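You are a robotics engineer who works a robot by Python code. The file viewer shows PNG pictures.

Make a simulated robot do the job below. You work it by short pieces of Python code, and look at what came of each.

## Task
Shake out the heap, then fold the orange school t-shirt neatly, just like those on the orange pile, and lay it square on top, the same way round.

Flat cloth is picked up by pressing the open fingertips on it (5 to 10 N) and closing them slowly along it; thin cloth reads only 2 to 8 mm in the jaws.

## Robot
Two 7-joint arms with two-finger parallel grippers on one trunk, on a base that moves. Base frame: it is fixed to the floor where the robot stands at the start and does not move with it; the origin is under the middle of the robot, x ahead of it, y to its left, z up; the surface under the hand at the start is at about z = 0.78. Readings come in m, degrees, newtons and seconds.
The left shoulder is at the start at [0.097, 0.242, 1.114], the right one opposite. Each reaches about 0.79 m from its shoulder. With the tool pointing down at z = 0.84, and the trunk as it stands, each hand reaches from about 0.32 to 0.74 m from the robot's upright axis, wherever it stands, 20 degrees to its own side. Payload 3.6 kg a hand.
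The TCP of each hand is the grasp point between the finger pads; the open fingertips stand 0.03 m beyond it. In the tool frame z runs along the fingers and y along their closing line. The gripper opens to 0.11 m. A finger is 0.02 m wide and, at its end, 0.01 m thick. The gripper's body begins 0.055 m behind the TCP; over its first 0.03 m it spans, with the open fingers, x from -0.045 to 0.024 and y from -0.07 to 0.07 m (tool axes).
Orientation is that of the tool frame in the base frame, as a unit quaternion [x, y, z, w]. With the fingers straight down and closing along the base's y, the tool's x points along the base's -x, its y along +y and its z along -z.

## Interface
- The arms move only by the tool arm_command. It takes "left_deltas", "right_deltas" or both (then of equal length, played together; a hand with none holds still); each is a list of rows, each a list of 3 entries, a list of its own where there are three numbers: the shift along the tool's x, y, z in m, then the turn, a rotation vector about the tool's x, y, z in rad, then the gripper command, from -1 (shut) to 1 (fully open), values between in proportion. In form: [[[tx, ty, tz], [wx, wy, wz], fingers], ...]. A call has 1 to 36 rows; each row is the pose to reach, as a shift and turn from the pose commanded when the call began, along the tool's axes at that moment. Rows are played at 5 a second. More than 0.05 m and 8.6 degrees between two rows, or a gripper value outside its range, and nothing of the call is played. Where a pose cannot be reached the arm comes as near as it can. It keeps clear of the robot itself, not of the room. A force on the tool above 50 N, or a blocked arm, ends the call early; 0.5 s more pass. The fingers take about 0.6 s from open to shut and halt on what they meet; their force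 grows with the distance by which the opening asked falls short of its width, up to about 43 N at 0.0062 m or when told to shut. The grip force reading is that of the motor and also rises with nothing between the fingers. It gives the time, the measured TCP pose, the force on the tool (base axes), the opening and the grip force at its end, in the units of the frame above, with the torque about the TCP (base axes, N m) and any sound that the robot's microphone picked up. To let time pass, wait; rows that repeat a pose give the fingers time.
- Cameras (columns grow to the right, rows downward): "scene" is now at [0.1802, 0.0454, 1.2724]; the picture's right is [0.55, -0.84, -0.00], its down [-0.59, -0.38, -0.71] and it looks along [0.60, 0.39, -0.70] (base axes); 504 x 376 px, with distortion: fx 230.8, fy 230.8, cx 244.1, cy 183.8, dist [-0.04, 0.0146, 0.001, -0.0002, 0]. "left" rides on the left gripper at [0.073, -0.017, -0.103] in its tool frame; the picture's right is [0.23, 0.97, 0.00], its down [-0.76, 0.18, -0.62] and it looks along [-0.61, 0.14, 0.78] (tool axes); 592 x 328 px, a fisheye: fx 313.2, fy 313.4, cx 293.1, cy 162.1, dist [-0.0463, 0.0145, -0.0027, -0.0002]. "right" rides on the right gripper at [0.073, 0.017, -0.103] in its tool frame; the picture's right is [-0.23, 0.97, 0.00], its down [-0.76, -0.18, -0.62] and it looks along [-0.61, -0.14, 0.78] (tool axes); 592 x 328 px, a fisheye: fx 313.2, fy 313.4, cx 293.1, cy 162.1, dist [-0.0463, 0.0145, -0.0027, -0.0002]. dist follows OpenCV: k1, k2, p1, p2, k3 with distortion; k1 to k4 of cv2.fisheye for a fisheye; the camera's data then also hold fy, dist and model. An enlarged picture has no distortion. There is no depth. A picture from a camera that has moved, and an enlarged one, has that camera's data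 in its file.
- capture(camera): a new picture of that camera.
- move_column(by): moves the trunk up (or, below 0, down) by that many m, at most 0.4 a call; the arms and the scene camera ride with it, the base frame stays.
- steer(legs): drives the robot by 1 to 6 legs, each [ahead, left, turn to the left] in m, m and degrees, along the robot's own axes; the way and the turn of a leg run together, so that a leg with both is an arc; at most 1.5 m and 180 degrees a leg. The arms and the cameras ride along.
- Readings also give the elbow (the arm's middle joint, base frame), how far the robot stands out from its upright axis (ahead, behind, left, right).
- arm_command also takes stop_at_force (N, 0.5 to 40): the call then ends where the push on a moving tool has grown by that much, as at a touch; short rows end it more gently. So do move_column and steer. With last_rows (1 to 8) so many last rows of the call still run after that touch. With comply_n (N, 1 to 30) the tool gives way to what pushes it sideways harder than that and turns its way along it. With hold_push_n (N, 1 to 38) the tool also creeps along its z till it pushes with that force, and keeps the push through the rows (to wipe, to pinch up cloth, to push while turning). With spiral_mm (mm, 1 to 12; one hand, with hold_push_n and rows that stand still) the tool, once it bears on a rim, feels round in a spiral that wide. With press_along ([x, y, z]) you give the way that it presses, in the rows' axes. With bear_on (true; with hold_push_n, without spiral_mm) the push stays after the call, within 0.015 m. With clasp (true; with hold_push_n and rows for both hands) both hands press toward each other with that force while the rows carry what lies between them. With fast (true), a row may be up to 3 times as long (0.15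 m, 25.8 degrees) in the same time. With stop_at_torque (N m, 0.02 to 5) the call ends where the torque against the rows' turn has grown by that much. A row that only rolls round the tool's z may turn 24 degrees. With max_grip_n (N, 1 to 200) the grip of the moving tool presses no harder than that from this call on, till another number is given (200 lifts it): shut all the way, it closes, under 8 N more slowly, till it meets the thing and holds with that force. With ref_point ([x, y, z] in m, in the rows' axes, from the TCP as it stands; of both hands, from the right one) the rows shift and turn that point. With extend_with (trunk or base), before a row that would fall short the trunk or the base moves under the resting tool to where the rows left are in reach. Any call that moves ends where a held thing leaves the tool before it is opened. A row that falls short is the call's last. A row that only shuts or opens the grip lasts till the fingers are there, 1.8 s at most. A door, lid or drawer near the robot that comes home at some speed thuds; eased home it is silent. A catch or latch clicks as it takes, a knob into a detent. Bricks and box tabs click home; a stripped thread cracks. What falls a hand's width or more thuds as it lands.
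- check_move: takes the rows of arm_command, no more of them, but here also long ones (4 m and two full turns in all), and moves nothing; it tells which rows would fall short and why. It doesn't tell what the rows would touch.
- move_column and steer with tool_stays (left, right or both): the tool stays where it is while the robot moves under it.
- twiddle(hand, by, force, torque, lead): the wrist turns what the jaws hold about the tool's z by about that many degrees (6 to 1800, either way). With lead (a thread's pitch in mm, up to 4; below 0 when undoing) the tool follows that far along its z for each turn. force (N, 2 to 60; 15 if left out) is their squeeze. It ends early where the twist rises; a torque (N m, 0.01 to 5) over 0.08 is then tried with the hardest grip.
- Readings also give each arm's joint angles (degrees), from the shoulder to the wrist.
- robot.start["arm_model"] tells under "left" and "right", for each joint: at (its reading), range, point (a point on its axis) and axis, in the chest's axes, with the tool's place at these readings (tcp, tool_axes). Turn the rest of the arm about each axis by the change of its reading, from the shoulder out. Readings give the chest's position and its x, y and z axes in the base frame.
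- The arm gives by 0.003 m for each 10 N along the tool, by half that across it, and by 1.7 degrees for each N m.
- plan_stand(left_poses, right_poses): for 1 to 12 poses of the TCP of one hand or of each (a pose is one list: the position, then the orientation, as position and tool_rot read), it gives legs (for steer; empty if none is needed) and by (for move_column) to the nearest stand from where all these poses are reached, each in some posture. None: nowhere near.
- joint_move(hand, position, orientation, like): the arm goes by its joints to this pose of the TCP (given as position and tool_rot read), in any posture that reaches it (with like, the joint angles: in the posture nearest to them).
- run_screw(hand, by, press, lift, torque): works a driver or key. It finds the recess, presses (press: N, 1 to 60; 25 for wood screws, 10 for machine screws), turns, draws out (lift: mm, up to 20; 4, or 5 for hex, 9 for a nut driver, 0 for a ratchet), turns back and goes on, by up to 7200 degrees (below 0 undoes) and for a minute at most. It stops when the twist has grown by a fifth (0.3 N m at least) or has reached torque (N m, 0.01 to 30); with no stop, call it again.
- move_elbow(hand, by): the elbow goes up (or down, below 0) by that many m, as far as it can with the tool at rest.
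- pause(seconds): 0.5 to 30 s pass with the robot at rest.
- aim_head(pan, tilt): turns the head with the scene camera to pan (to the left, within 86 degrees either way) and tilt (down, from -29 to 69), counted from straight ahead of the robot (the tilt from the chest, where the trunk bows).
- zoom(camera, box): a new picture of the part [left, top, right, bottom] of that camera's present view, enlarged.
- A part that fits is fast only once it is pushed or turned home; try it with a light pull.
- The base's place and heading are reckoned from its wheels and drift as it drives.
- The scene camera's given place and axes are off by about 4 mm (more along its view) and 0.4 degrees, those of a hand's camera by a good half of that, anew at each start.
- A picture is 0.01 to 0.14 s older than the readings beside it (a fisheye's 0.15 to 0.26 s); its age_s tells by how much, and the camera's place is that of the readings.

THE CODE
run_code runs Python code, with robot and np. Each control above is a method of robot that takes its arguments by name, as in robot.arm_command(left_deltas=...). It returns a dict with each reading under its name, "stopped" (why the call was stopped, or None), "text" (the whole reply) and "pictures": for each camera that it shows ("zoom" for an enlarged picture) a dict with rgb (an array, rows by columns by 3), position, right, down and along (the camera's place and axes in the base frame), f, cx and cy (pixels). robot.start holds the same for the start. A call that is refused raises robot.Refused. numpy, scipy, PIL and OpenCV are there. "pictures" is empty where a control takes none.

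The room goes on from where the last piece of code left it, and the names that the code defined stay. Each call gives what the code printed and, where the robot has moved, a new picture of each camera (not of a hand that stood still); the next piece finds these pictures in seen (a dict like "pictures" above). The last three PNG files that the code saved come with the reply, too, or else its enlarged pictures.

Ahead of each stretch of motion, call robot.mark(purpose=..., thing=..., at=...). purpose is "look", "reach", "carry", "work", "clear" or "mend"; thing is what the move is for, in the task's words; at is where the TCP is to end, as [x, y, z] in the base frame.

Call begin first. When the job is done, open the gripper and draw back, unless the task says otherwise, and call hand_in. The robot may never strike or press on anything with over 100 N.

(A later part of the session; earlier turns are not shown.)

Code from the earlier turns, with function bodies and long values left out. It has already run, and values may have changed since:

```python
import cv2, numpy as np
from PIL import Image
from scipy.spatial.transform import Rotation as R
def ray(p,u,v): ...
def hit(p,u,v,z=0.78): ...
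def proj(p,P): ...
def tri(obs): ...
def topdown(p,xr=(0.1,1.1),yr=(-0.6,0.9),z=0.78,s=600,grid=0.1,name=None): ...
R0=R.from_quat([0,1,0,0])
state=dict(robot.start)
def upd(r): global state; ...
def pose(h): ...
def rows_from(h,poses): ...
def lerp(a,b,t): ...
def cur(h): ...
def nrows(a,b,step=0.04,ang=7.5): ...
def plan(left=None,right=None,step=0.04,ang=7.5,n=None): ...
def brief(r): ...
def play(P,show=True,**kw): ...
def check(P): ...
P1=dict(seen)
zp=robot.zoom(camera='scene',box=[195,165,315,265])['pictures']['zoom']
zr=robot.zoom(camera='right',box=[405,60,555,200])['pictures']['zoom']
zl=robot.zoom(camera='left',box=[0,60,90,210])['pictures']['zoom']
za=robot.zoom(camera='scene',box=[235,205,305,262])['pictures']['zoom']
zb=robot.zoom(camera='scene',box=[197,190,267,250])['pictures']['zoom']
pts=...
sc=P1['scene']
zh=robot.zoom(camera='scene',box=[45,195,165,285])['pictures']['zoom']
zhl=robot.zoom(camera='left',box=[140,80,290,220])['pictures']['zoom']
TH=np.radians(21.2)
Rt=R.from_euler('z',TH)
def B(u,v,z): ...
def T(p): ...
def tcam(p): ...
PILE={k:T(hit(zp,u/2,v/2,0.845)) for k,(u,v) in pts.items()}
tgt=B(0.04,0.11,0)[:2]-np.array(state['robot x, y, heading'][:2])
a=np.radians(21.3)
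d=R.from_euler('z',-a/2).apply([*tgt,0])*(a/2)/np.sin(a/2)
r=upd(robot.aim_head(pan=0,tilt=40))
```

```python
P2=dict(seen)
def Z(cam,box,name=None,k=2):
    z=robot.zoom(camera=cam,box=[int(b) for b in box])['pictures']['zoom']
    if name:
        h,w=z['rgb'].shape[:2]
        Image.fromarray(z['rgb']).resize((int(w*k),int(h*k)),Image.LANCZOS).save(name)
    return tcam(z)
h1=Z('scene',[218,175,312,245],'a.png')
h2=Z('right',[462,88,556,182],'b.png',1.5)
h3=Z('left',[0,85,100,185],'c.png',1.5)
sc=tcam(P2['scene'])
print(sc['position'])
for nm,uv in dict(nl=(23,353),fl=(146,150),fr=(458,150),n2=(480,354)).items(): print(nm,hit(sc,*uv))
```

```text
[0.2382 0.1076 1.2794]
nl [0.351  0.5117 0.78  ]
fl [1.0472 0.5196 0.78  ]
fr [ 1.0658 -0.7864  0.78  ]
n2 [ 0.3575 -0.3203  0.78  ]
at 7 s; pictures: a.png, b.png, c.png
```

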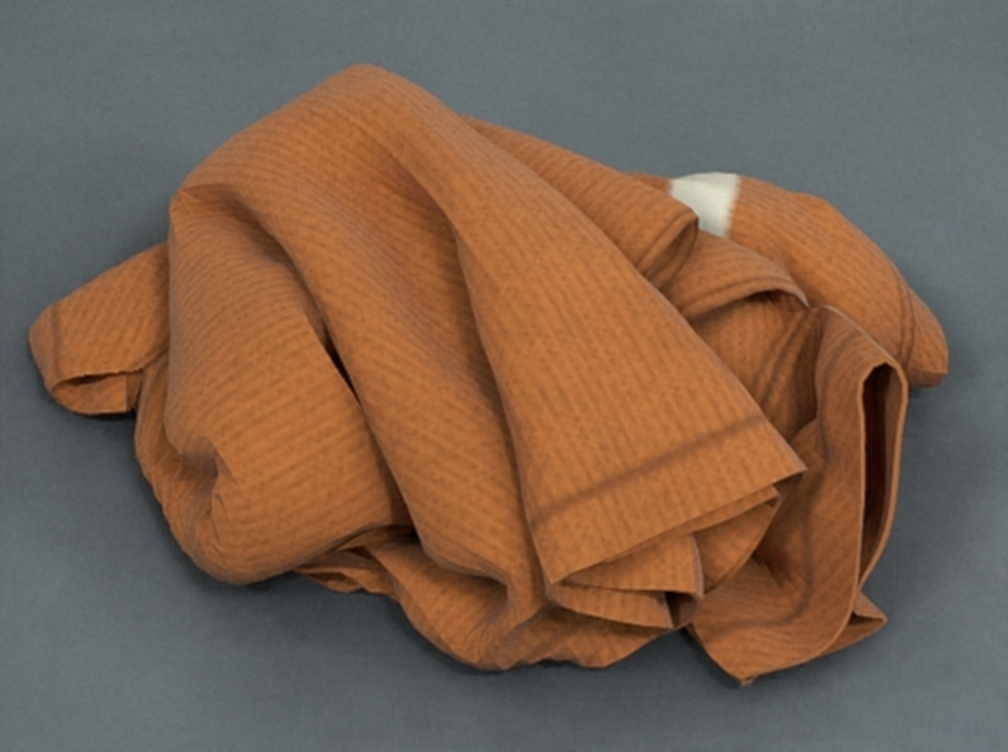

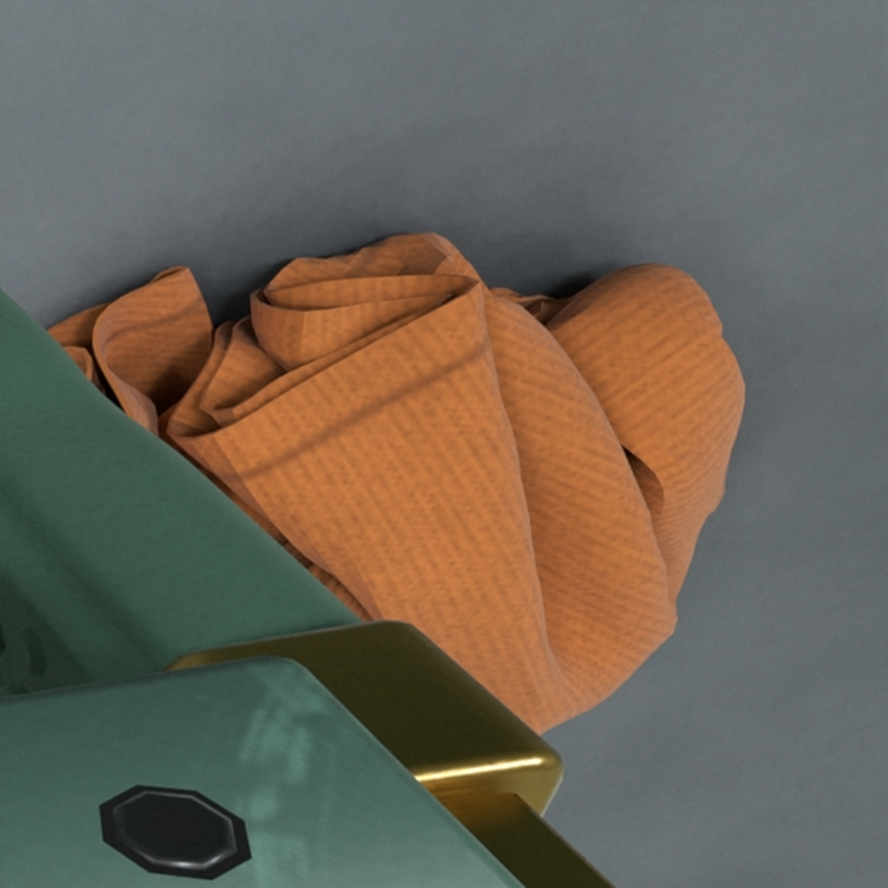

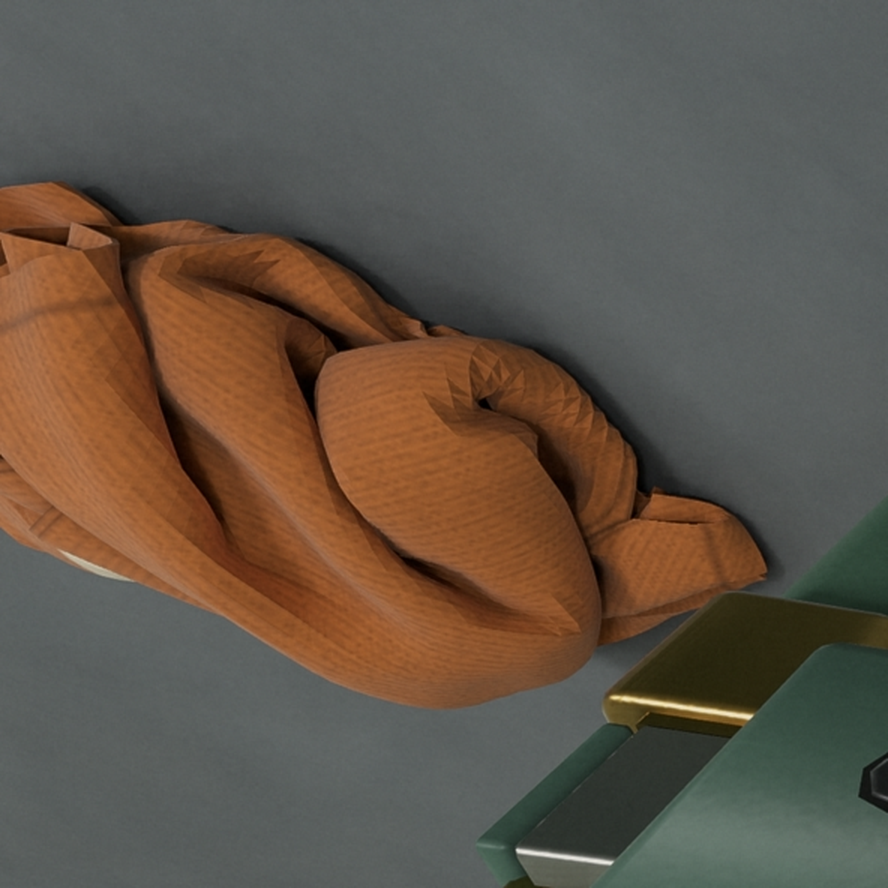

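```python
zhT=tcam(zh); zhlT=tcam(zhl)
print('flap L',tri([(h1,548/2,583/2),(h2,478/1.5,281/1.5),(zhT,503/2,520/2)]))
print('flap R',tri([(h1,805/2,470/2),(h2,182/1.5,440/1.5),(zhT,731/2,349/2)]))
print('sleeve low',tri([(h1,745/2,682/2),(h2,187/1.5,267/1.5),(zhT,738/2,524/2)]))
print('sleeve top',tri([(h1,885/2,365/2),(zhT,765/2,243/2)]))
print('far corner',tri([(h1,697/2,217/2),(zhT,610/2,183/2)]))
print('left piece',tri([(h1,28/2,335/2),(h3,766/1.5,577/1.5),(zhlT,547,338)]))
print('apex',tri([(h1,362/2,65/2),(zhT,322/2,148/2)]))
pr=Z('right',[180,25,385,215],'a.png',1.5)
ps=Z('scene',[355,185,504,305],'b.png')
```

```text
flap L (array([0.5892, 0.048 , 0.8391]), array([0.0041, 0.0048, 0.0038]))
flap R (array([ 0.6223, -0.0144,  0.8391]), array([0.0046, 0.0044, 0.0036]))
sleeve low (array([ 0.5903, -0.0008,  0.8023]), array([0.0041, 0.0035, 0.004 ]))
sleeve top (array([ 0.6528, -0.0344,  0.8477]), array([0.0003, 0.0003]))
far corner (array([0.7047, 0.0047, 0.8473]), array([0.0008, 0.0008]))
left piece (array([0.7283, 0.1792, 0.788 ]), array([0.007 , 0.0023, 0.006 ]))
apex (array([0.7814, 0.0893, 0.8356]), array([0.0001, 0.0001]))
at 7 s; pictures: a.png, b.png
```

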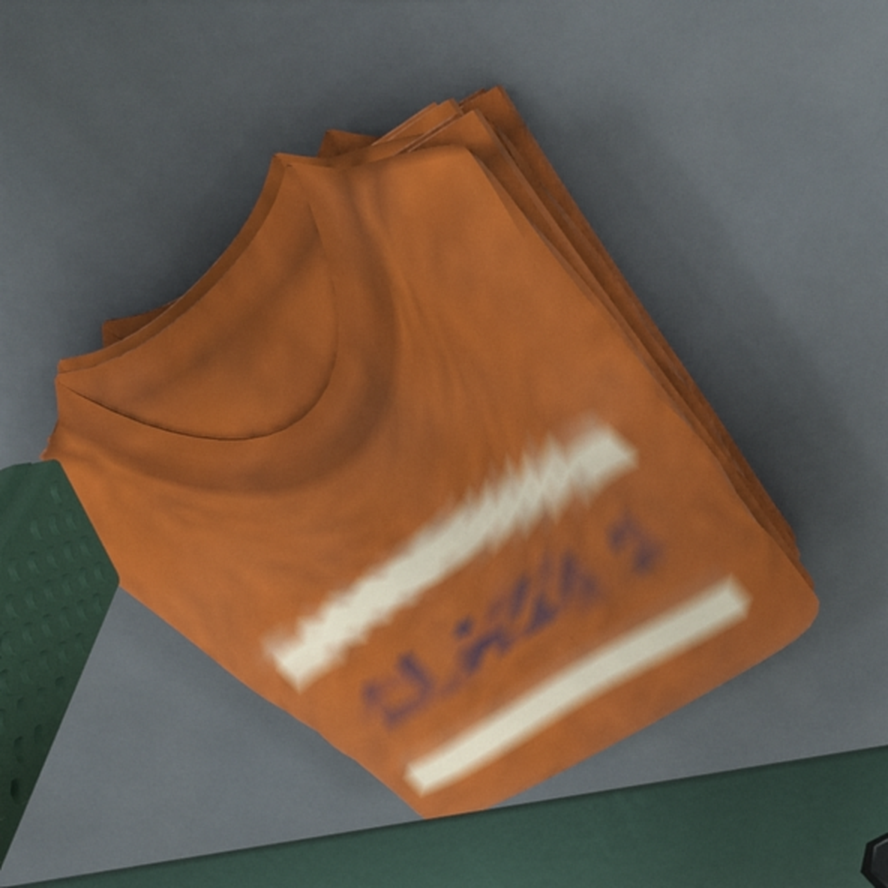

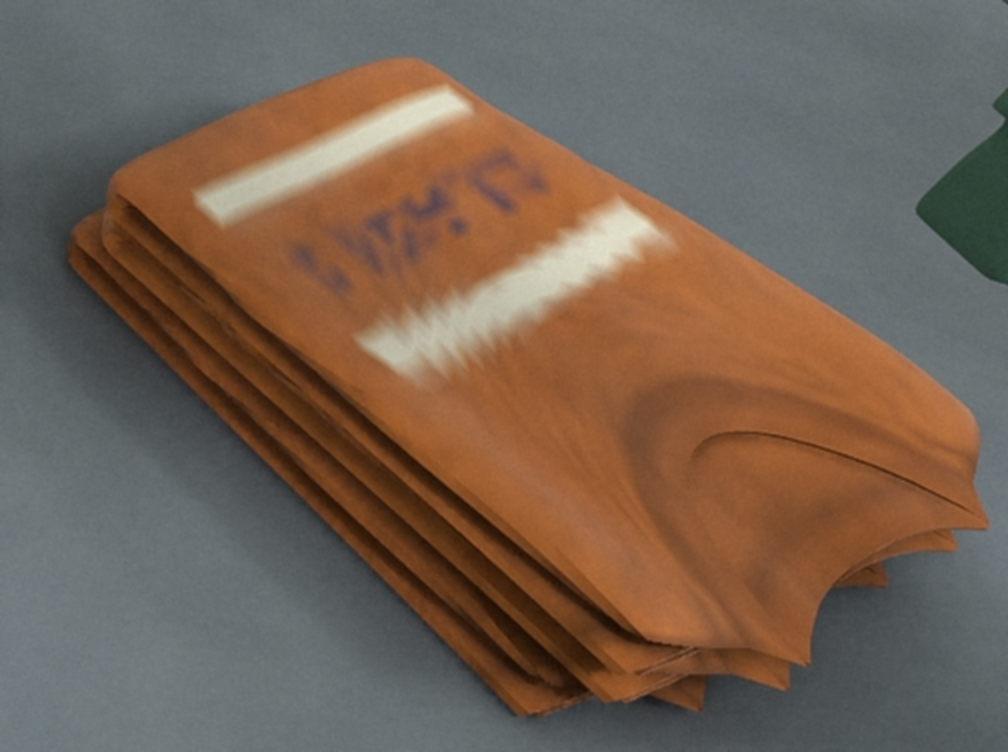

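```python
def pose(h): return T(np.array(state[h+'_position'],float)), Rt.inv()*R.from_quat(state[h+'_tool_rot'])
def O(yaw=0,pitch=0,spin=0,roll=0):
    return R.from_euler('z',yaw,degrees=True)*R.from_euler('y',-pitch,degrees=True)*R.from_euler('x',roll,degrees=True)*R0*R.from_euler('z',spin,degrees=True)
def mark(purpose,thing,at): robot.mark(purpose=purpose,thing=thing,at=[float(x) for x in B(*at)])
def brief(r):
    s='t=%.1f stop=%s'%(r['time'],r['stopped'])
    for h in('left','right'):
        if h+'_position' in r:
            s+='\n %s p=%s F=%s open=%.4f gf=%.1f q=%s'%(h,np.round(T(np.array(r[h+'_position'])),4),np.round(T(np.array(r[h+'_force'])),1),r[h+'_opening'],r[h+'_grasp_force'],np.round(r[h+'_joint angles']).astype(int))
    print(s)
def G(w): return w/0.11*2-1
P=plan(right=[([0.63,-0.05,0.97],O(10),G(0.08))],step=0.045)
check(P)
mark('reach','heap (orange t-shirt)',[0.63,-0.05,0.97])
r=play(P)
```

```text
every row is in reach
t=8.8 stop=None
 left p=[0.4379 0.5098 1.0591] F=[-0.2 -0.3  0.2] open=0.1100 gf=0.0 q=[ 155   79 -122  116  154 -131   84]
 right p=[ 0.63   -0.0513  0.9698] F=[ 0.1 -0.  -0.2] open=0.0799 gf=0.1 q=[ 114   28 -100   80  134 -106   74]
at 9 s; pictures: scene, right
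```

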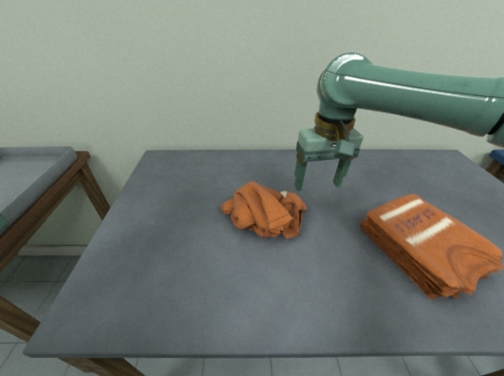

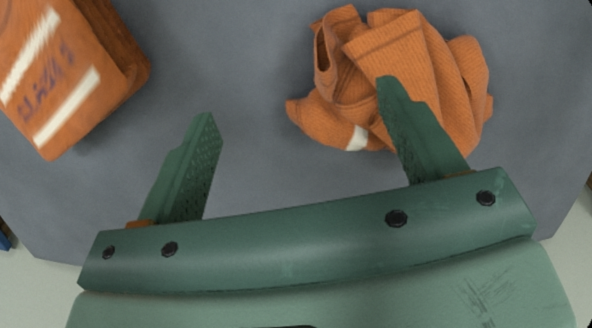

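```python
h4=Z('right',[275,0,445,165],None)
Image.fromarray(h4['rgb'][::-1,::-1]).resize((1184,1184),Image.LANCZOS).save('a.png')
h5=Z('right',[320,55,420,155],None)
Image.fromarray(h5['rgb'][::-1,::-1]).resize((888,888),Image.LANCZOS).save('b.png')
```

```text
at 9 s; pictures: a.png, b.png
```

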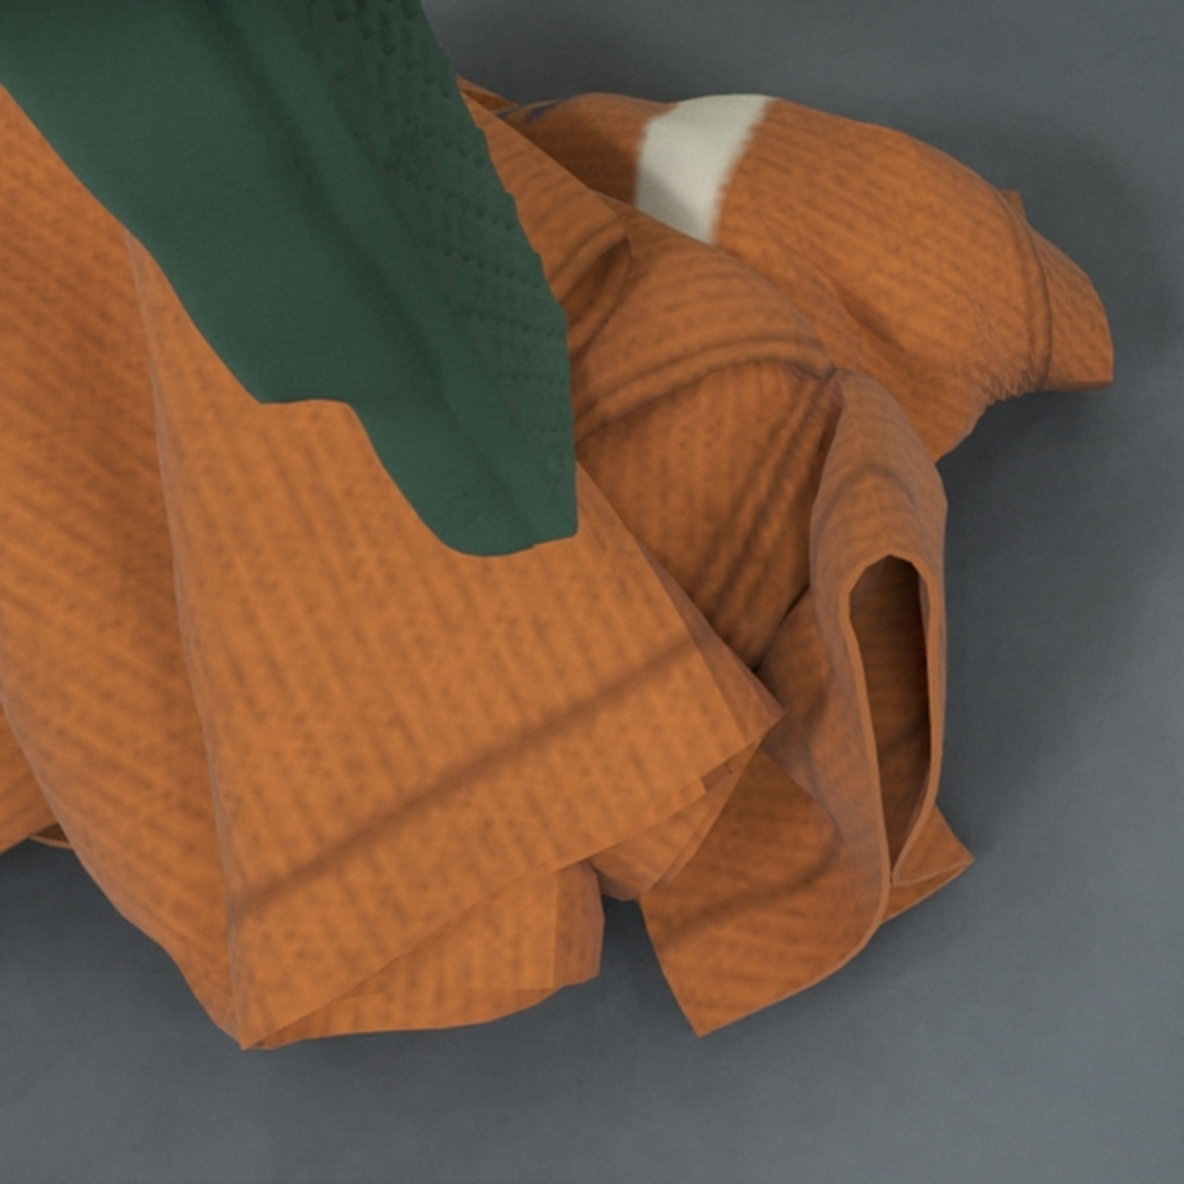

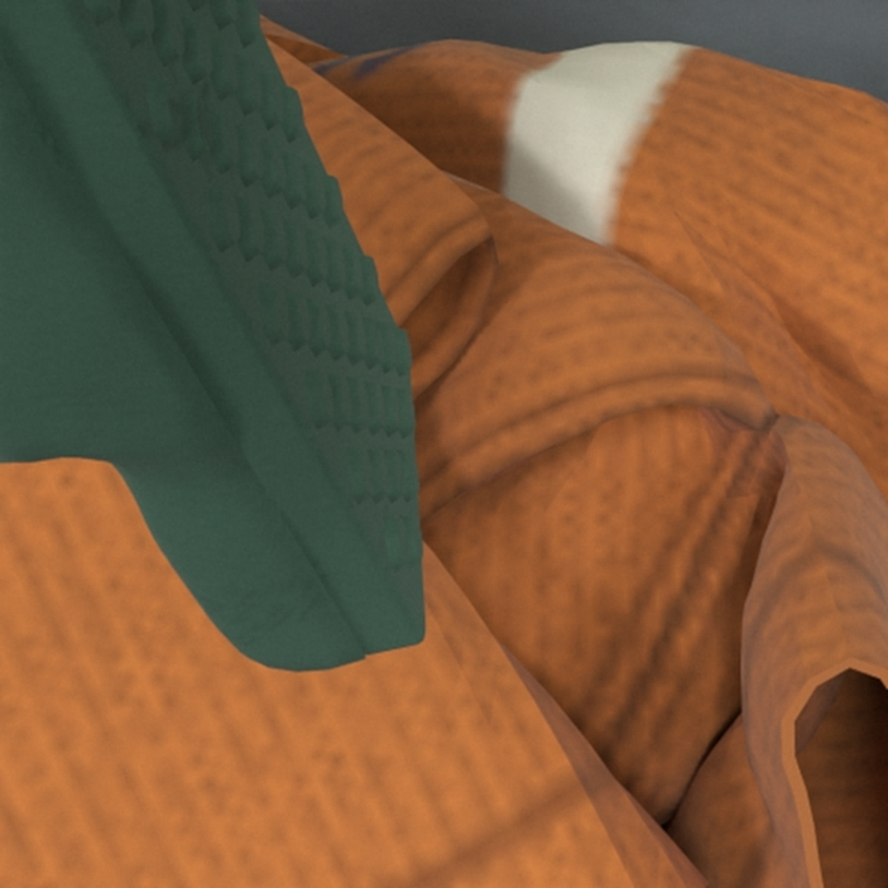

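```python
def f4(x,y): return (h4,592-x/2,592-y/2)
print('sleeve top',tri([(h1,885/2,365/2),(zhT,765/2,243/2),f4(890,555)]))
print('armpit',tri([(h1,810/2,307/2),(zhT,730/2,213/2),f4(835,373)]))
print('cuff mid',tri([(h1,858/2,590/2),f4(892,885)]))
print('flapR',tri([(h1,805/2,470/2),f4(783,713)]))
print('flapL',tri([(h1,548/2,583/2),f4(245,1047)]))
print('sleeve low',tri([(h1,745/2,682/2),f4(700,1036)]))
print('sleeve low2',tri([(h1,886/2,620/2),f4(973,860)]))
print('collar',tri([(h1,945/2,375/2),f4(1112,380)]))
print('seam fold',tri([(h1,697/2,217/2),f4(628,238)]))
P=plan(left=[([0.645,-0.038,0.93],O(0,10,0,-10),G(0.05)),([0.648,-0.038,0.85],O(0,10,0,-10),G(0.05))],right=[([0.50,-0.25,1.05],O(10),1),(None,None,None)])
check(P)
print(O(0,10,0,-10).apply([0,0,1]))
```

```text
sleeve top (array([ 0.6445, -0.0316,  0.8558]), array([0.0007, 0.0037, 0.0037]))
armpit (array([ 0.6789, -0.0219,  0.8409]), array([0.0008, 0.004 , 0.0035]))
cuff mid (array([ 0.6154, -0.0258,  0.811 ]), array([0.0015, 0.0015]))
flapR (array([ 0.6318, -0.0129,  0.8349]), array([0.001, 0.001]))
flapL (array([0.5978, 0.0499, 0.8335]), array([0.0001, 0.0001]))
sleeve low (array([0.6012, 0.0015, 0.7946]), array([0.002, 0.002]))
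sleeve low2 (array([ 0.6226, -0.0365,  0.7909]), array([0.0019, 0.0019]))
collar (array([ 0.6915, -0.062 ,  0.806 ]), array([0.0021, 0.0021]))
seam fold (array([0.6895, 0.008 , 0.8625]), array([0.0001, 0.0001]))
every row is in reach
[ 0.171  -0.1736 -0.9698]
at 9 s; pictures: scene
```

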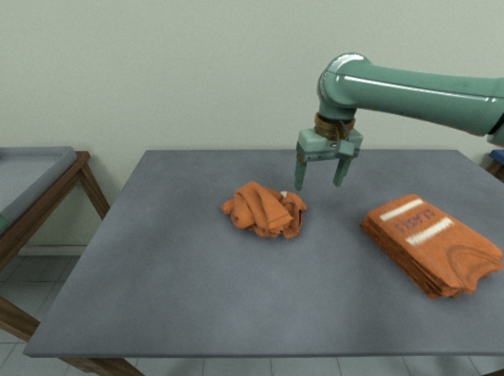

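```python
oS=O(0,10)
P=plan(left=[([0.64,-0.035,0.92],oS,G(0.045))],right=[([0.47,-0.24,1.06],O(10),1)],step=0.045)
Pc=plan(left=[([0.64,-0.035,0.92],oS,G(0.045)),([0.648,-0.035,0.85],oS,None)],right=[([0.47,-0.24,1.06],O(10),1),(None,None,None)],step=0.045)
c=check(Pc)
if 'every row' in c['text']:
    mark('reach','heap (orange t-shirt), its sleeve',[0.648,-0.035,0.85])
    r=play(P)
    l1=Z('left',[200,20,400,220],'a.png',1.5)
    s1=Z('scene',[250,160,340,245],'b.png')
```

```text
left hand would fall short: row 14, 15, 16 (row 14: joint 2 at its end (1 is at the shoulder); short by 0.016 m and 0.0 degrees; no clear posture reaches the last pose from here; it does with the base 0.0 m ahead and -0.1 to the left; it does with the tool turned by [11.0, -28.0, 0.0] degrees about the base axes; with extend_with the robot looks for a place from which the rows are in reach)
at 9 s; pictures: scene
```

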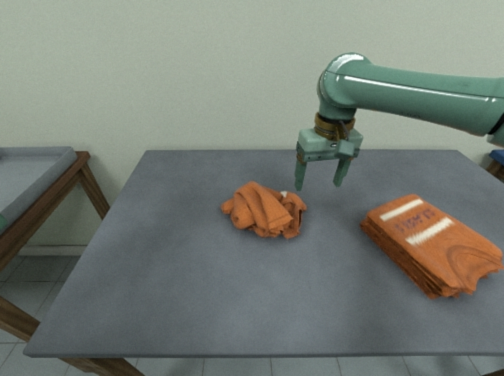

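```python
def chk(P):
    N=len(next(iter(P.values()))); idx=np.unique(np.linspace(0,N-1,min(N,36)).round().astype(int))
    r=robot.check_move(**{h+'_deltas':rows_from(h,[P[h][i] for i in idx]) for h in P})
    return r['text']
for pit,rol in((20,0),(20,-5),(15,-8),(10,-10)):
    oS=O(0,pit,0,rol); zt=oS.apply([0,0,1]); g=np.array([0.644,-0.033,0.848])
    Pc=plan(left=[(g-0.07*zt,oS,G(0.045)),(g,oS,None)],right=[([0.47,-0.24,1.06],O(10),1),(None,None,None)],step=0.045)
    t=chk(Pc); print(pit,rol,t[:150])
    if 'every row' in t: break
P=plan(left=[(g-0.07*zt,oS,G(0.045))],right=[([0.47,-0.24,1.06],O(10),1)],step=0.045)
mark('reach','heap (orange t-shirt), its sleeve',g)
r=play(P)
l1=Z('left',[200,20,400,220],'a.png',1.5)
s1=Z('scene',[250,160,340,245],'b.png')
```

```text
20 0 every row is in reach
t=12.7 stop=None
 left p=[ 0.6196 -0.0338  0.9156] F=[-0.2  0.3  0. ] open=0.0450 gf=0.1 q=[ 109  -20 -107   51  113  -86   98]
 right p=[ 0.4695 -0.2405  1.0608] F=[0.1 0.2 0.1] open=0.1080 gf=0.0 q=[ 137   71 -104  116  153 -127   80]
at 13 s; pictures: scene, right, left, a.png, b.png
```

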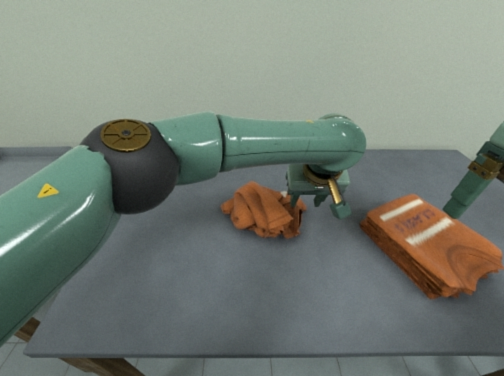

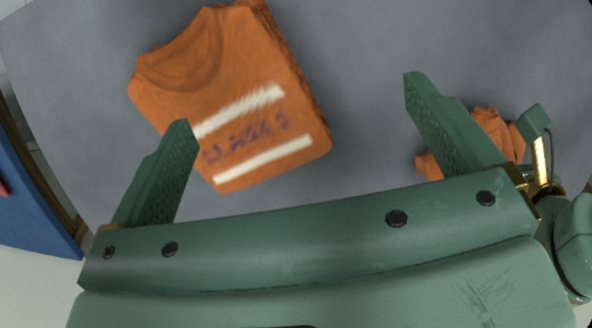

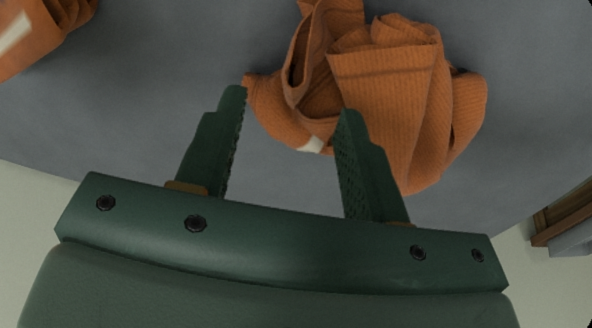

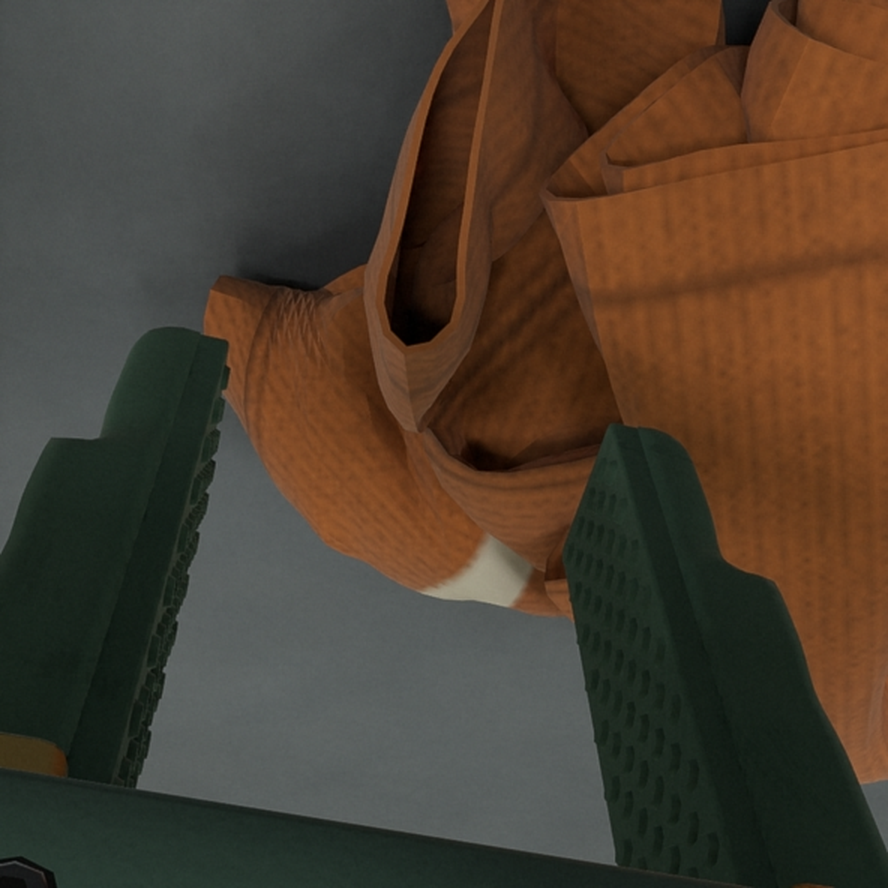

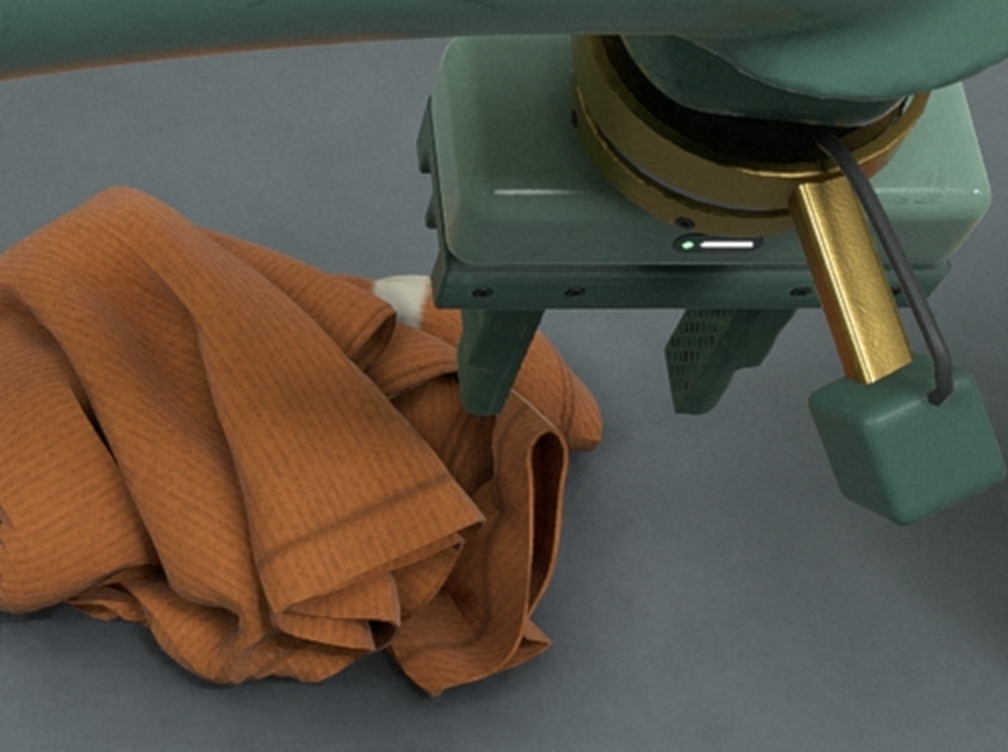

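```python
print(tri([(l1,410/1.5,347/1.5),(s1,548/2,429/2)]))
print(tri([(l1,410/1.5,347/1.5),f4(890,555)]))
print(tri([(l1,542/1.5,192/1.5),(s1,485/2,520/2)]))
print(tri([(l1,420/1.5,430/1.5),(s1,514/2,392/2)]))
p,r_=pose('left')
for sy in(-1,1):
    for zz in (0,0.03):
        q=p+r_.apply([0.01,sy*0.0225,zz]); print(sy,zz,proj(l1,q)*1.5,proj(s1,q)*2)
```

```text
(array([ 0.6507, -0.0331,  0.8513]), array([0.0006, 0.0006]))
(array([ 0.6442, -0.0309,  0.857 ]), array([0.003, 0.003]))
(array([ 0.6377, -0.0165,  0.8257]), array([0.001, 0.001]))
(array([ 0.6704, -0.0269,  0.8482]), array([0.0005, 0.0005]))
-1 0 [[214.4633 457.2859]] [[703.8065 380.6828]]
-1 0.03 [[247.3071 326.7953]] [[673.3995 428.724 ]]
1 0 [[653.0412 545.3808]] [[528.0172 379.9084]]
1 0.03 [[615.2067 406.505 ]] [[505.966  427.9567]]
at 13 s; pictures: none, as the robot has not moved
```

```python
g=np.array([0.645,-0.035,0.849])
P=plan(left=[(g,oS,G(0.037))],step=0.025)
r=play(P)
r=play(plan(left=[(None,None,-1)],n=[3]))
l2=Z('left',[200,20,400,220],'a.png',1.5)
print(r['text'])
```

```text
t=13.8 stop=None
 left p=[ 0.6438 -0.0338  0.8532] F=[-0.1  0.4  0.2] open=0.0371 gf=0.0 q=[ 92 -24 -89  36  88 -89  89]
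 right p=[ 0.4698 -0.2402  1.0615] F=[ 0.   0.1 -0.1] open=0.1080 gf=0.0 q=[ 138   71 -104  115  154 -128   81]
t=19.9 stop=None
 left p=[ 0.6431 -0.0345  0.8529] F=[-0.2  0.1  0.1] open=0.0031 gf=4.5 q=[ 92 -24 -89  36  88 -89  89]
 right p=[ 0.4699 -0.2403  1.0611] F=[-0.1  0.1 -0.1] open=0.1080 gf=0.1 q=[ 138   71 -104  115  154 -128   81]
time: 19.9
left_position: [0.612, 0.2004, 0.8529]
left_tool_rot: [-0.18, 0.968, 0.032, 0.172]
left_force: [-0.2, 0.0, 0.1]
left_mean force: [-0.03, 0.07, 0.21]
left_ft_torque: [0.01, -0.02, -0.01]
left_opening: 0.0031
left_grasp_force: 4.5
left_joint angles: [91.6, -23.8, -89.3, 35.6, 88.5, -89.4, 88.8]
left_elbow: [0.3078, 0.3321, 1.0629]
right_position: [0.525, -0.0541, 1.0611]
right_tool_rot: [-0.271, 0.962, 0.0, 0.002]
right_force: [-0.1, 0.1, -0.1]
right_mean force: [0.03, 0.05, -0.09]
right_ft_torque: [-0.01, -0.01, 0.0]
right_opening: 0.108
right_grasp_force: 0.1
right_joint angles: [137.6, 70.9, -104.5, 115.4, 153.6, -127.6, 80.6]
right_elbow: [0.387, -0.2999, 1.182]
left joints allow a turn about the tool's z of: [260.0, -80.0]
trunk travel left (down, up): [-0.232, 0.531]
robot x, y, heading: [0.0024, 0.1149, 21.6]
stands out: [0.62, 0.31, 0.31, 0.6]
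chest position: [0.0737, 0.1425, 1.1179]
chest axes: [[0.9073, 0.3605, -0.2164], [-0.3692, 0.9294, 0.0003], [0.2013, 0.0797, 0.9763]]
head pan, tilt: [0.1, 39.9]
at 20 s; pictures: scene, left, a.png
```

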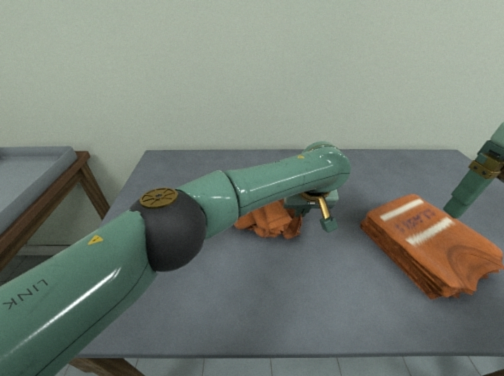

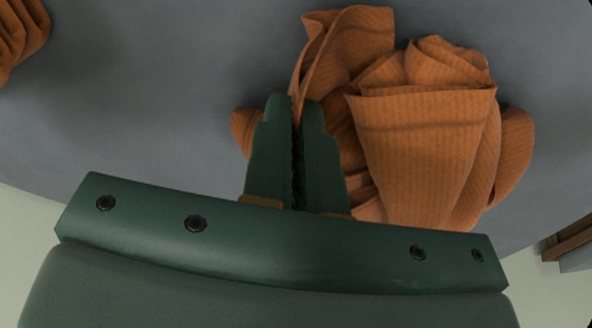

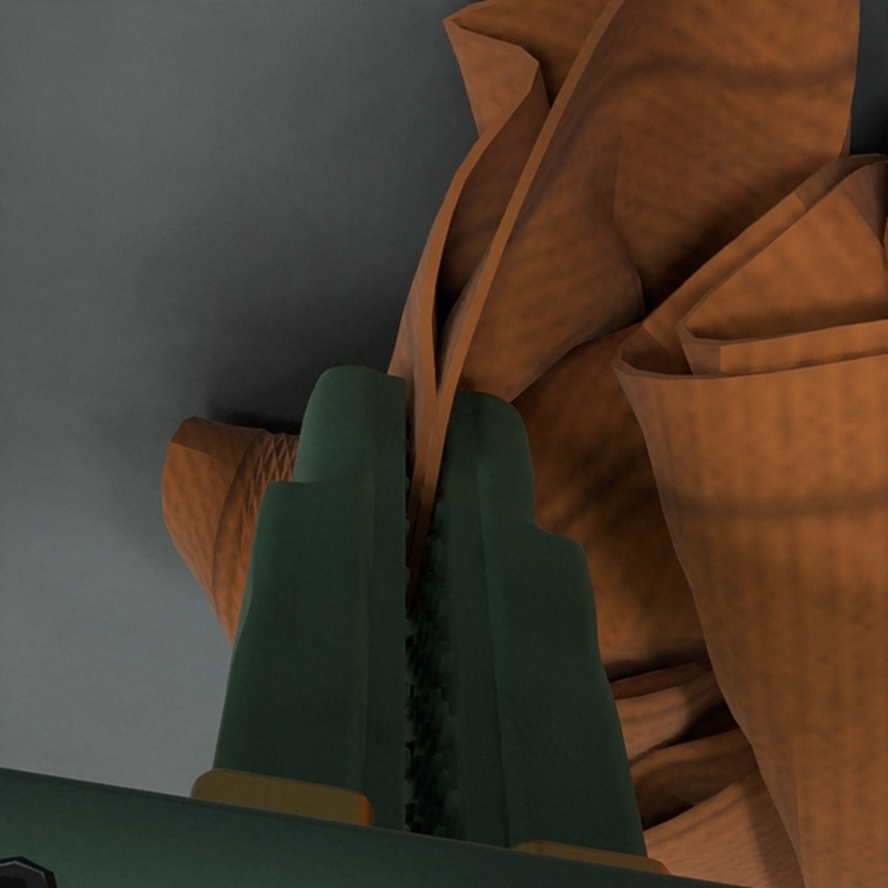

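```python
P=plan(left=[([0.645,0.03,1.0],O(0,30),-1),([0.62,0.13,1.25],O(-10,60),-1),([0.60,0.18,1.46],O(-15,85),-1)],step=0.035)
t=chk(P); print(t[:300])
if 'every row' in t:
    mark('work','heap (orange t-shirt): lift and shake out',[0.60,0.18,1.46])
    r=play(P)
    r=upd(robot.aim_head(pan=5,tilt=12))
```

```text
every row is in reach
t=24.5 stop=None
 left p=[0.5996 0.1824 1.4591] F=[-0.3  0.1 -0.7] open=0.0031 gf=4.5 q=[133  21 -57  88  80 -97  78]
 right p=[ 0.47   -0.2402  1.061 ] F=[0.2 0.2 0. ] open=0.1080 gf=0.0 q=[ 138   71 -104  115  154 -128   81]
at 26 s; pictures: scene, left
```

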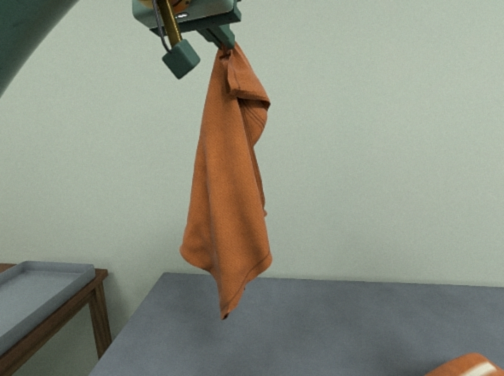

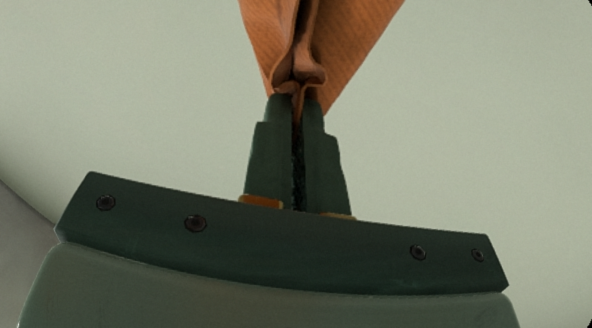

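```python
s2=Z('scene',[150,30,300,190],'a.png')
s3=Z('scene',[160,195,300,330],'b.png')
rr=robot.capture(camera='right')['pictures']['right']
Image.fromarray(rr['rgb']).save('c.png')
print(s3['position'])
```

```text
[0.2468 0.1155 1.3238]
at 27 s; pictures: a.png, b.png, c.png
```

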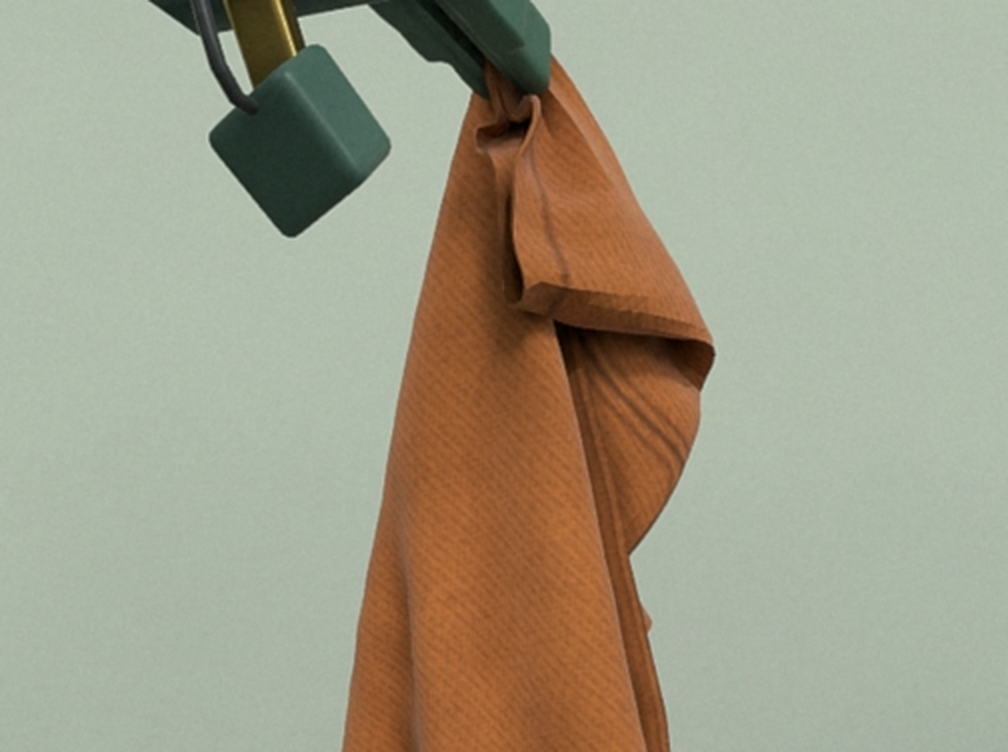

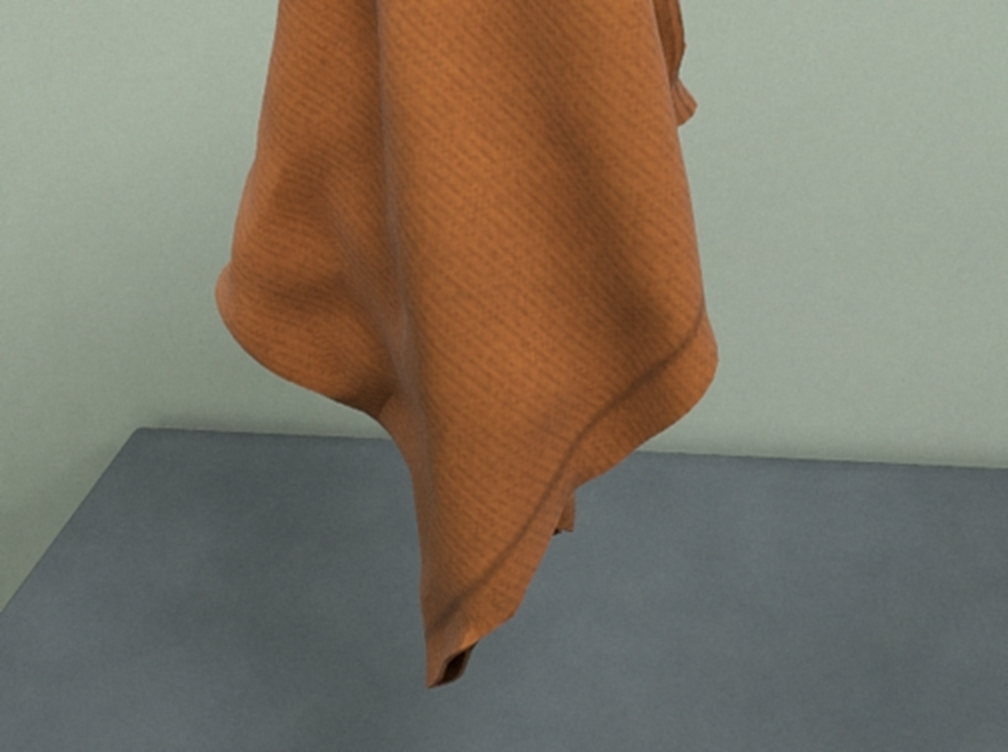

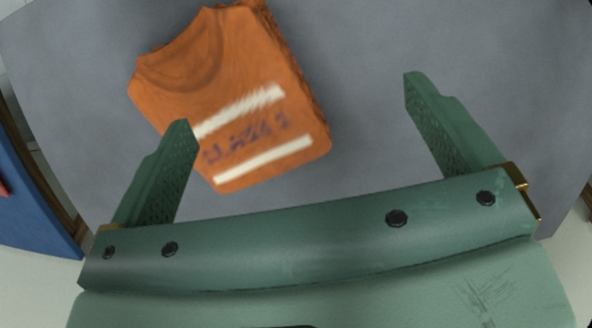

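```python
def hitu(p,x,y,u):
    d=ray(p,x,y); o=p['position']; return o+d*(u-o[0])/d[0]
for u in (0.56,0.60,0.64): print(hitu(s3,430/2,687/2,u), hitu(s3,690/2,115/2,u+0.05))
def Oz(z,x):
    z=np.array(z,float);z/=np.linalg.norm(z);x=np.array(x,float);x-=z*(x@z);x/=np.linalg.norm(x)
    return R.from_matrix(np.stack([x,np.cross(z,x),z],1))
for yaw in (90,70,50):
  for el in (0,15):
    z=[np.cos(np.radians(yaw))*np.cos(np.radians(el)),np.sin(np.radians(yaw))*np.cos(np.radians(el)),np.sin(np.radians(el))]
    o=Oz(z,[0,0,1]); g=np.array([0.60,0.18,0.97])
    P=plan(right=[(g-0.12*np.array(z),o,0.5),(g,o,None)])
    print(yaw,el,len(P['right']),chk(P)[:260])
```

```text
[0.56   0.1902 1.0293] [0.61   0.1171 1.1916]
[0.6    0.1997 0.9917] [0.65   0.1173 1.1771]
[0.64   0.2093 0.9541] [0.69   0.1175 1.1625]
90 0 20 right hand would fall short: row 4, 5, 6, 7, 8, 9, 10, 11, 12, 13, 14, 15, 16, 17, 18 (row 4: joint 5 at its end (1 is at the shoulder); short by 0.01 m and 4.0 degrees; another posture of the arm reaches the last pose; with extend_with the robot looks for a p
90 15 21 right hand would fall short: row 4, 5, 6, 7, 8, 9, 10, 11, 12, 13, 14, 15, 16, 17, 18, 19, 20, 21 (row 4: joint 5 at its end (1 is at the shoulder); short by 0.017 m and 7.0 degrees; another posture of the arm reaches the last pose; with extend_with the robot 
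70 0 22 every row is in reach
70 15 23 right hand would fall short: row 6 (row 6: joint 5 at its end (1 is at the shoulder); short by 0.013 m and 5.0 degrees; another posture of the arm reaches the last pose; with extend_with the robot looks for a place from which the rows are in reach)
50 0 24 every row is in reach
50 15 24 every row is in reach
at 27 s; pictures: scene
```

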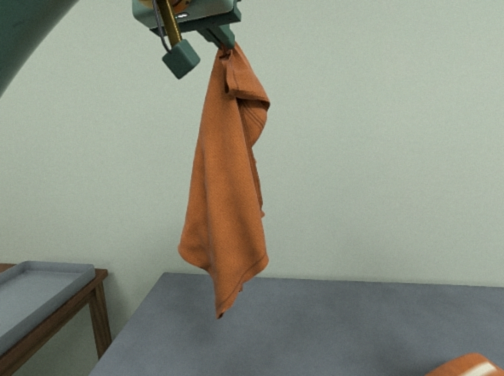

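```python
def dirv(yaw,el): 
    y,e=np.radians([yaw,el]); return np.array([np.cos(y)*np.cos(e),np.sin(y)*np.cos(e),np.sin(e)])
zd=dirv(70,8); oH=Oz(zd,[0,0,1]); g=np.array([0.585,0.19,1.02])
P=plan(right=[(g-0.14*zd,oH,G(0.07))])
t=chk(P);print(t[:300])
if 'every row' in t:
    mark('reach','orange t-shirt, lowest hem corner',g)
    r=play(P)
    s4=Z('scene',[170,240,290,330],'a.png')
    r4=Z('right',[190,0,400,200],'b.png',1.5)
```

```text
right hand would fall short: row 5, 6, 7, 8, 9, 10, 11 (row 5: joint 5 at its end (1 is at the shoulder); short by 0.017 m and 7.0 degrees; another posture of the arm reaches the last pose; with extend_with the robot looks for a place from which the rows are in reach)
at 27 s; pictures: scene
```

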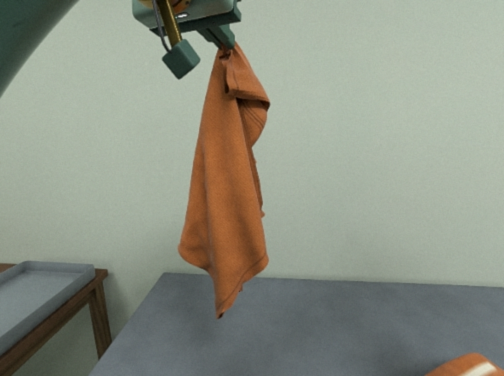

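```python
AM=robot.start['arm_model']
def chestT():
    return T(np.array(state['chest position'])), Rt.inv()*R.from_matrix(np.array(state['chest axes']).T)
def fk(h,q,chest=None,full=False):
    m=AM[h]; Rm=np.eye(3); t=np.zeros(3); pts_=[];axs=[]
    for i in range(7):
        a=np.array(m['axis'][i]);a/=np.linalg.norm(a);p=np.array(m['point'][i])
        pts_.append(Rm@p+t);axs.append(Rm@a)
        Ri=R.from_rotvec(a*np.radians(q[i]-m['at'][i])).as_matrix()
        t=Rm@(p-Ri@p)+t; Rm=Rm@Ri
    cp,cr=chest or chestT()
    P_=cp+cr.apply(Rm@np.array(m['tcp'])+t); Ro=cr*R.from_matrix(Rm@np.array(m['tool_axes']).T)
    if full: return P_,Ro,cp+cr.apply(np.array(pts_)),cr.apply(np.array(axs))
    return P_,Ro
for h in('left','right'):
    p,o=fk(h,state[h+'_joint angles']); print(h,p,pose(h)[0],np.degrees((o.inv()*pose(h)[1]).magnitude()))
for mid in ([0.50,-0.12,1.02],[0.55,-0.1,1.0],[0.52,-0.05,1.02]):
  for om in (O(-20,45),O(0,40,-30),O(30,40,-60),O(-30,20)):
    P=plan(right=[(mid,om,G(0.07)),(g-0.14*zd,oH,G(0.07))])
    print(mid,np.round(om.apply([0,0,1]),2),len(P['right']),chk(P)[:110])
```

```text
left [0.5984 0.1816 1.4603] [0.5994 0.1821 1.4595] 0.05825342406216191
right [ 0.4696 -0.2403  1.0613] [ 0.4698 -0.2402  1.0611] 0.048015772969079856
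[0.5, -0.12, 1.02] [ 0.66 -0.24 -0.71] 29 every row is in reach
[0.5, -0.12, 1.02] [ 0.64  0.   -0.77] 30 every row is in reach
[0.5, -0.12, 1.02] [ 0.56  0.32 -0.77] 32 right hand would fall short: row 15, 16, 17, 18, 19, 20, 21, 22, 23, 24, 25, 26, 27 (row 15: joint 4 at its en
[0.5, -0.12, 1.02] [ 0.3  -0.17 -0.94] 24 every row is in reach
[0.55, -0.1, 1.0] [ 0.66 -0.24 -0.71] 29 every row is in reach
[0.55, -0.1, 1.0] [ 0.64  0.   -0.77] 30 every row is in reach
[0.55, -0.1, 1.0] [ 0.56  0.32 -0.77] 32 every row is in reach
[0.55, -0.1, 1.0] [ 0.3  -0.17 -0.94] 24 every row is in reach
[0.52, -0.05, 1.02] [ 0.66 -0.24 -0.71] 29 every row is in reach
[0.52, -0.05, 1.02] [ 0.64  0.   -0.77] 30 every row is in reach
[0.52, -0.05, 1.02] [ 0.56  0.32 -0.77] 32 right hand would fall short: row 17, 18, 19, 20, 21, 22 (row 17: joint 4 at its end (1 is at the shoulder); sh
[0.52, -0.05, 1.02] [ 0.3  -0.17 -0.94] 24 every row is in reach
at 27 s; pictures: scene
```

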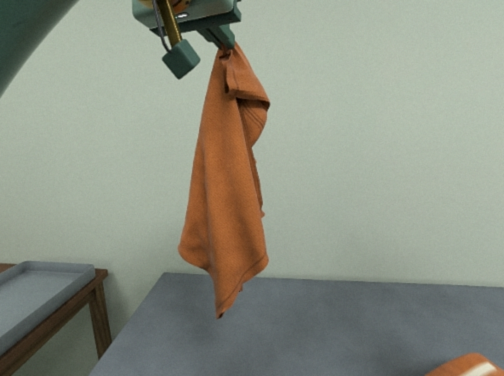

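```python
P=plan(right=[([0.52,-0.13,1.03],O(-30,20),G(0.09)),(g-0.14*zd,oH,G(0.07))],ang=8.2)
t=chk(P);print(t[:300])
if 'every row' in t:
    mark('reach','orange t-shirt, lowest hem corner',g)
    r=play(P)
    s4=Z('scene',[170,240,290,330],'a.png')
    r4=Z('right',[190,0,400,200],'b.png',1.5)
```

```text
every row is in reach
t=31.7 stop=None
 left p=[0.5993 0.182  1.4596] F=[-0.2  0.3 -0.4] open=0.0031 gf=4.6 q=[133  21 -57  88  80 -97  78]
 right p=[0.5382 0.0589 0.9992] F=[ 1.1 -1.2  0.7] open=0.0691 gf=0.0 q=[ 50  47 -54 117 148 -15 100]
at 32 s; pictures: scene, right, a.png, b.png
```

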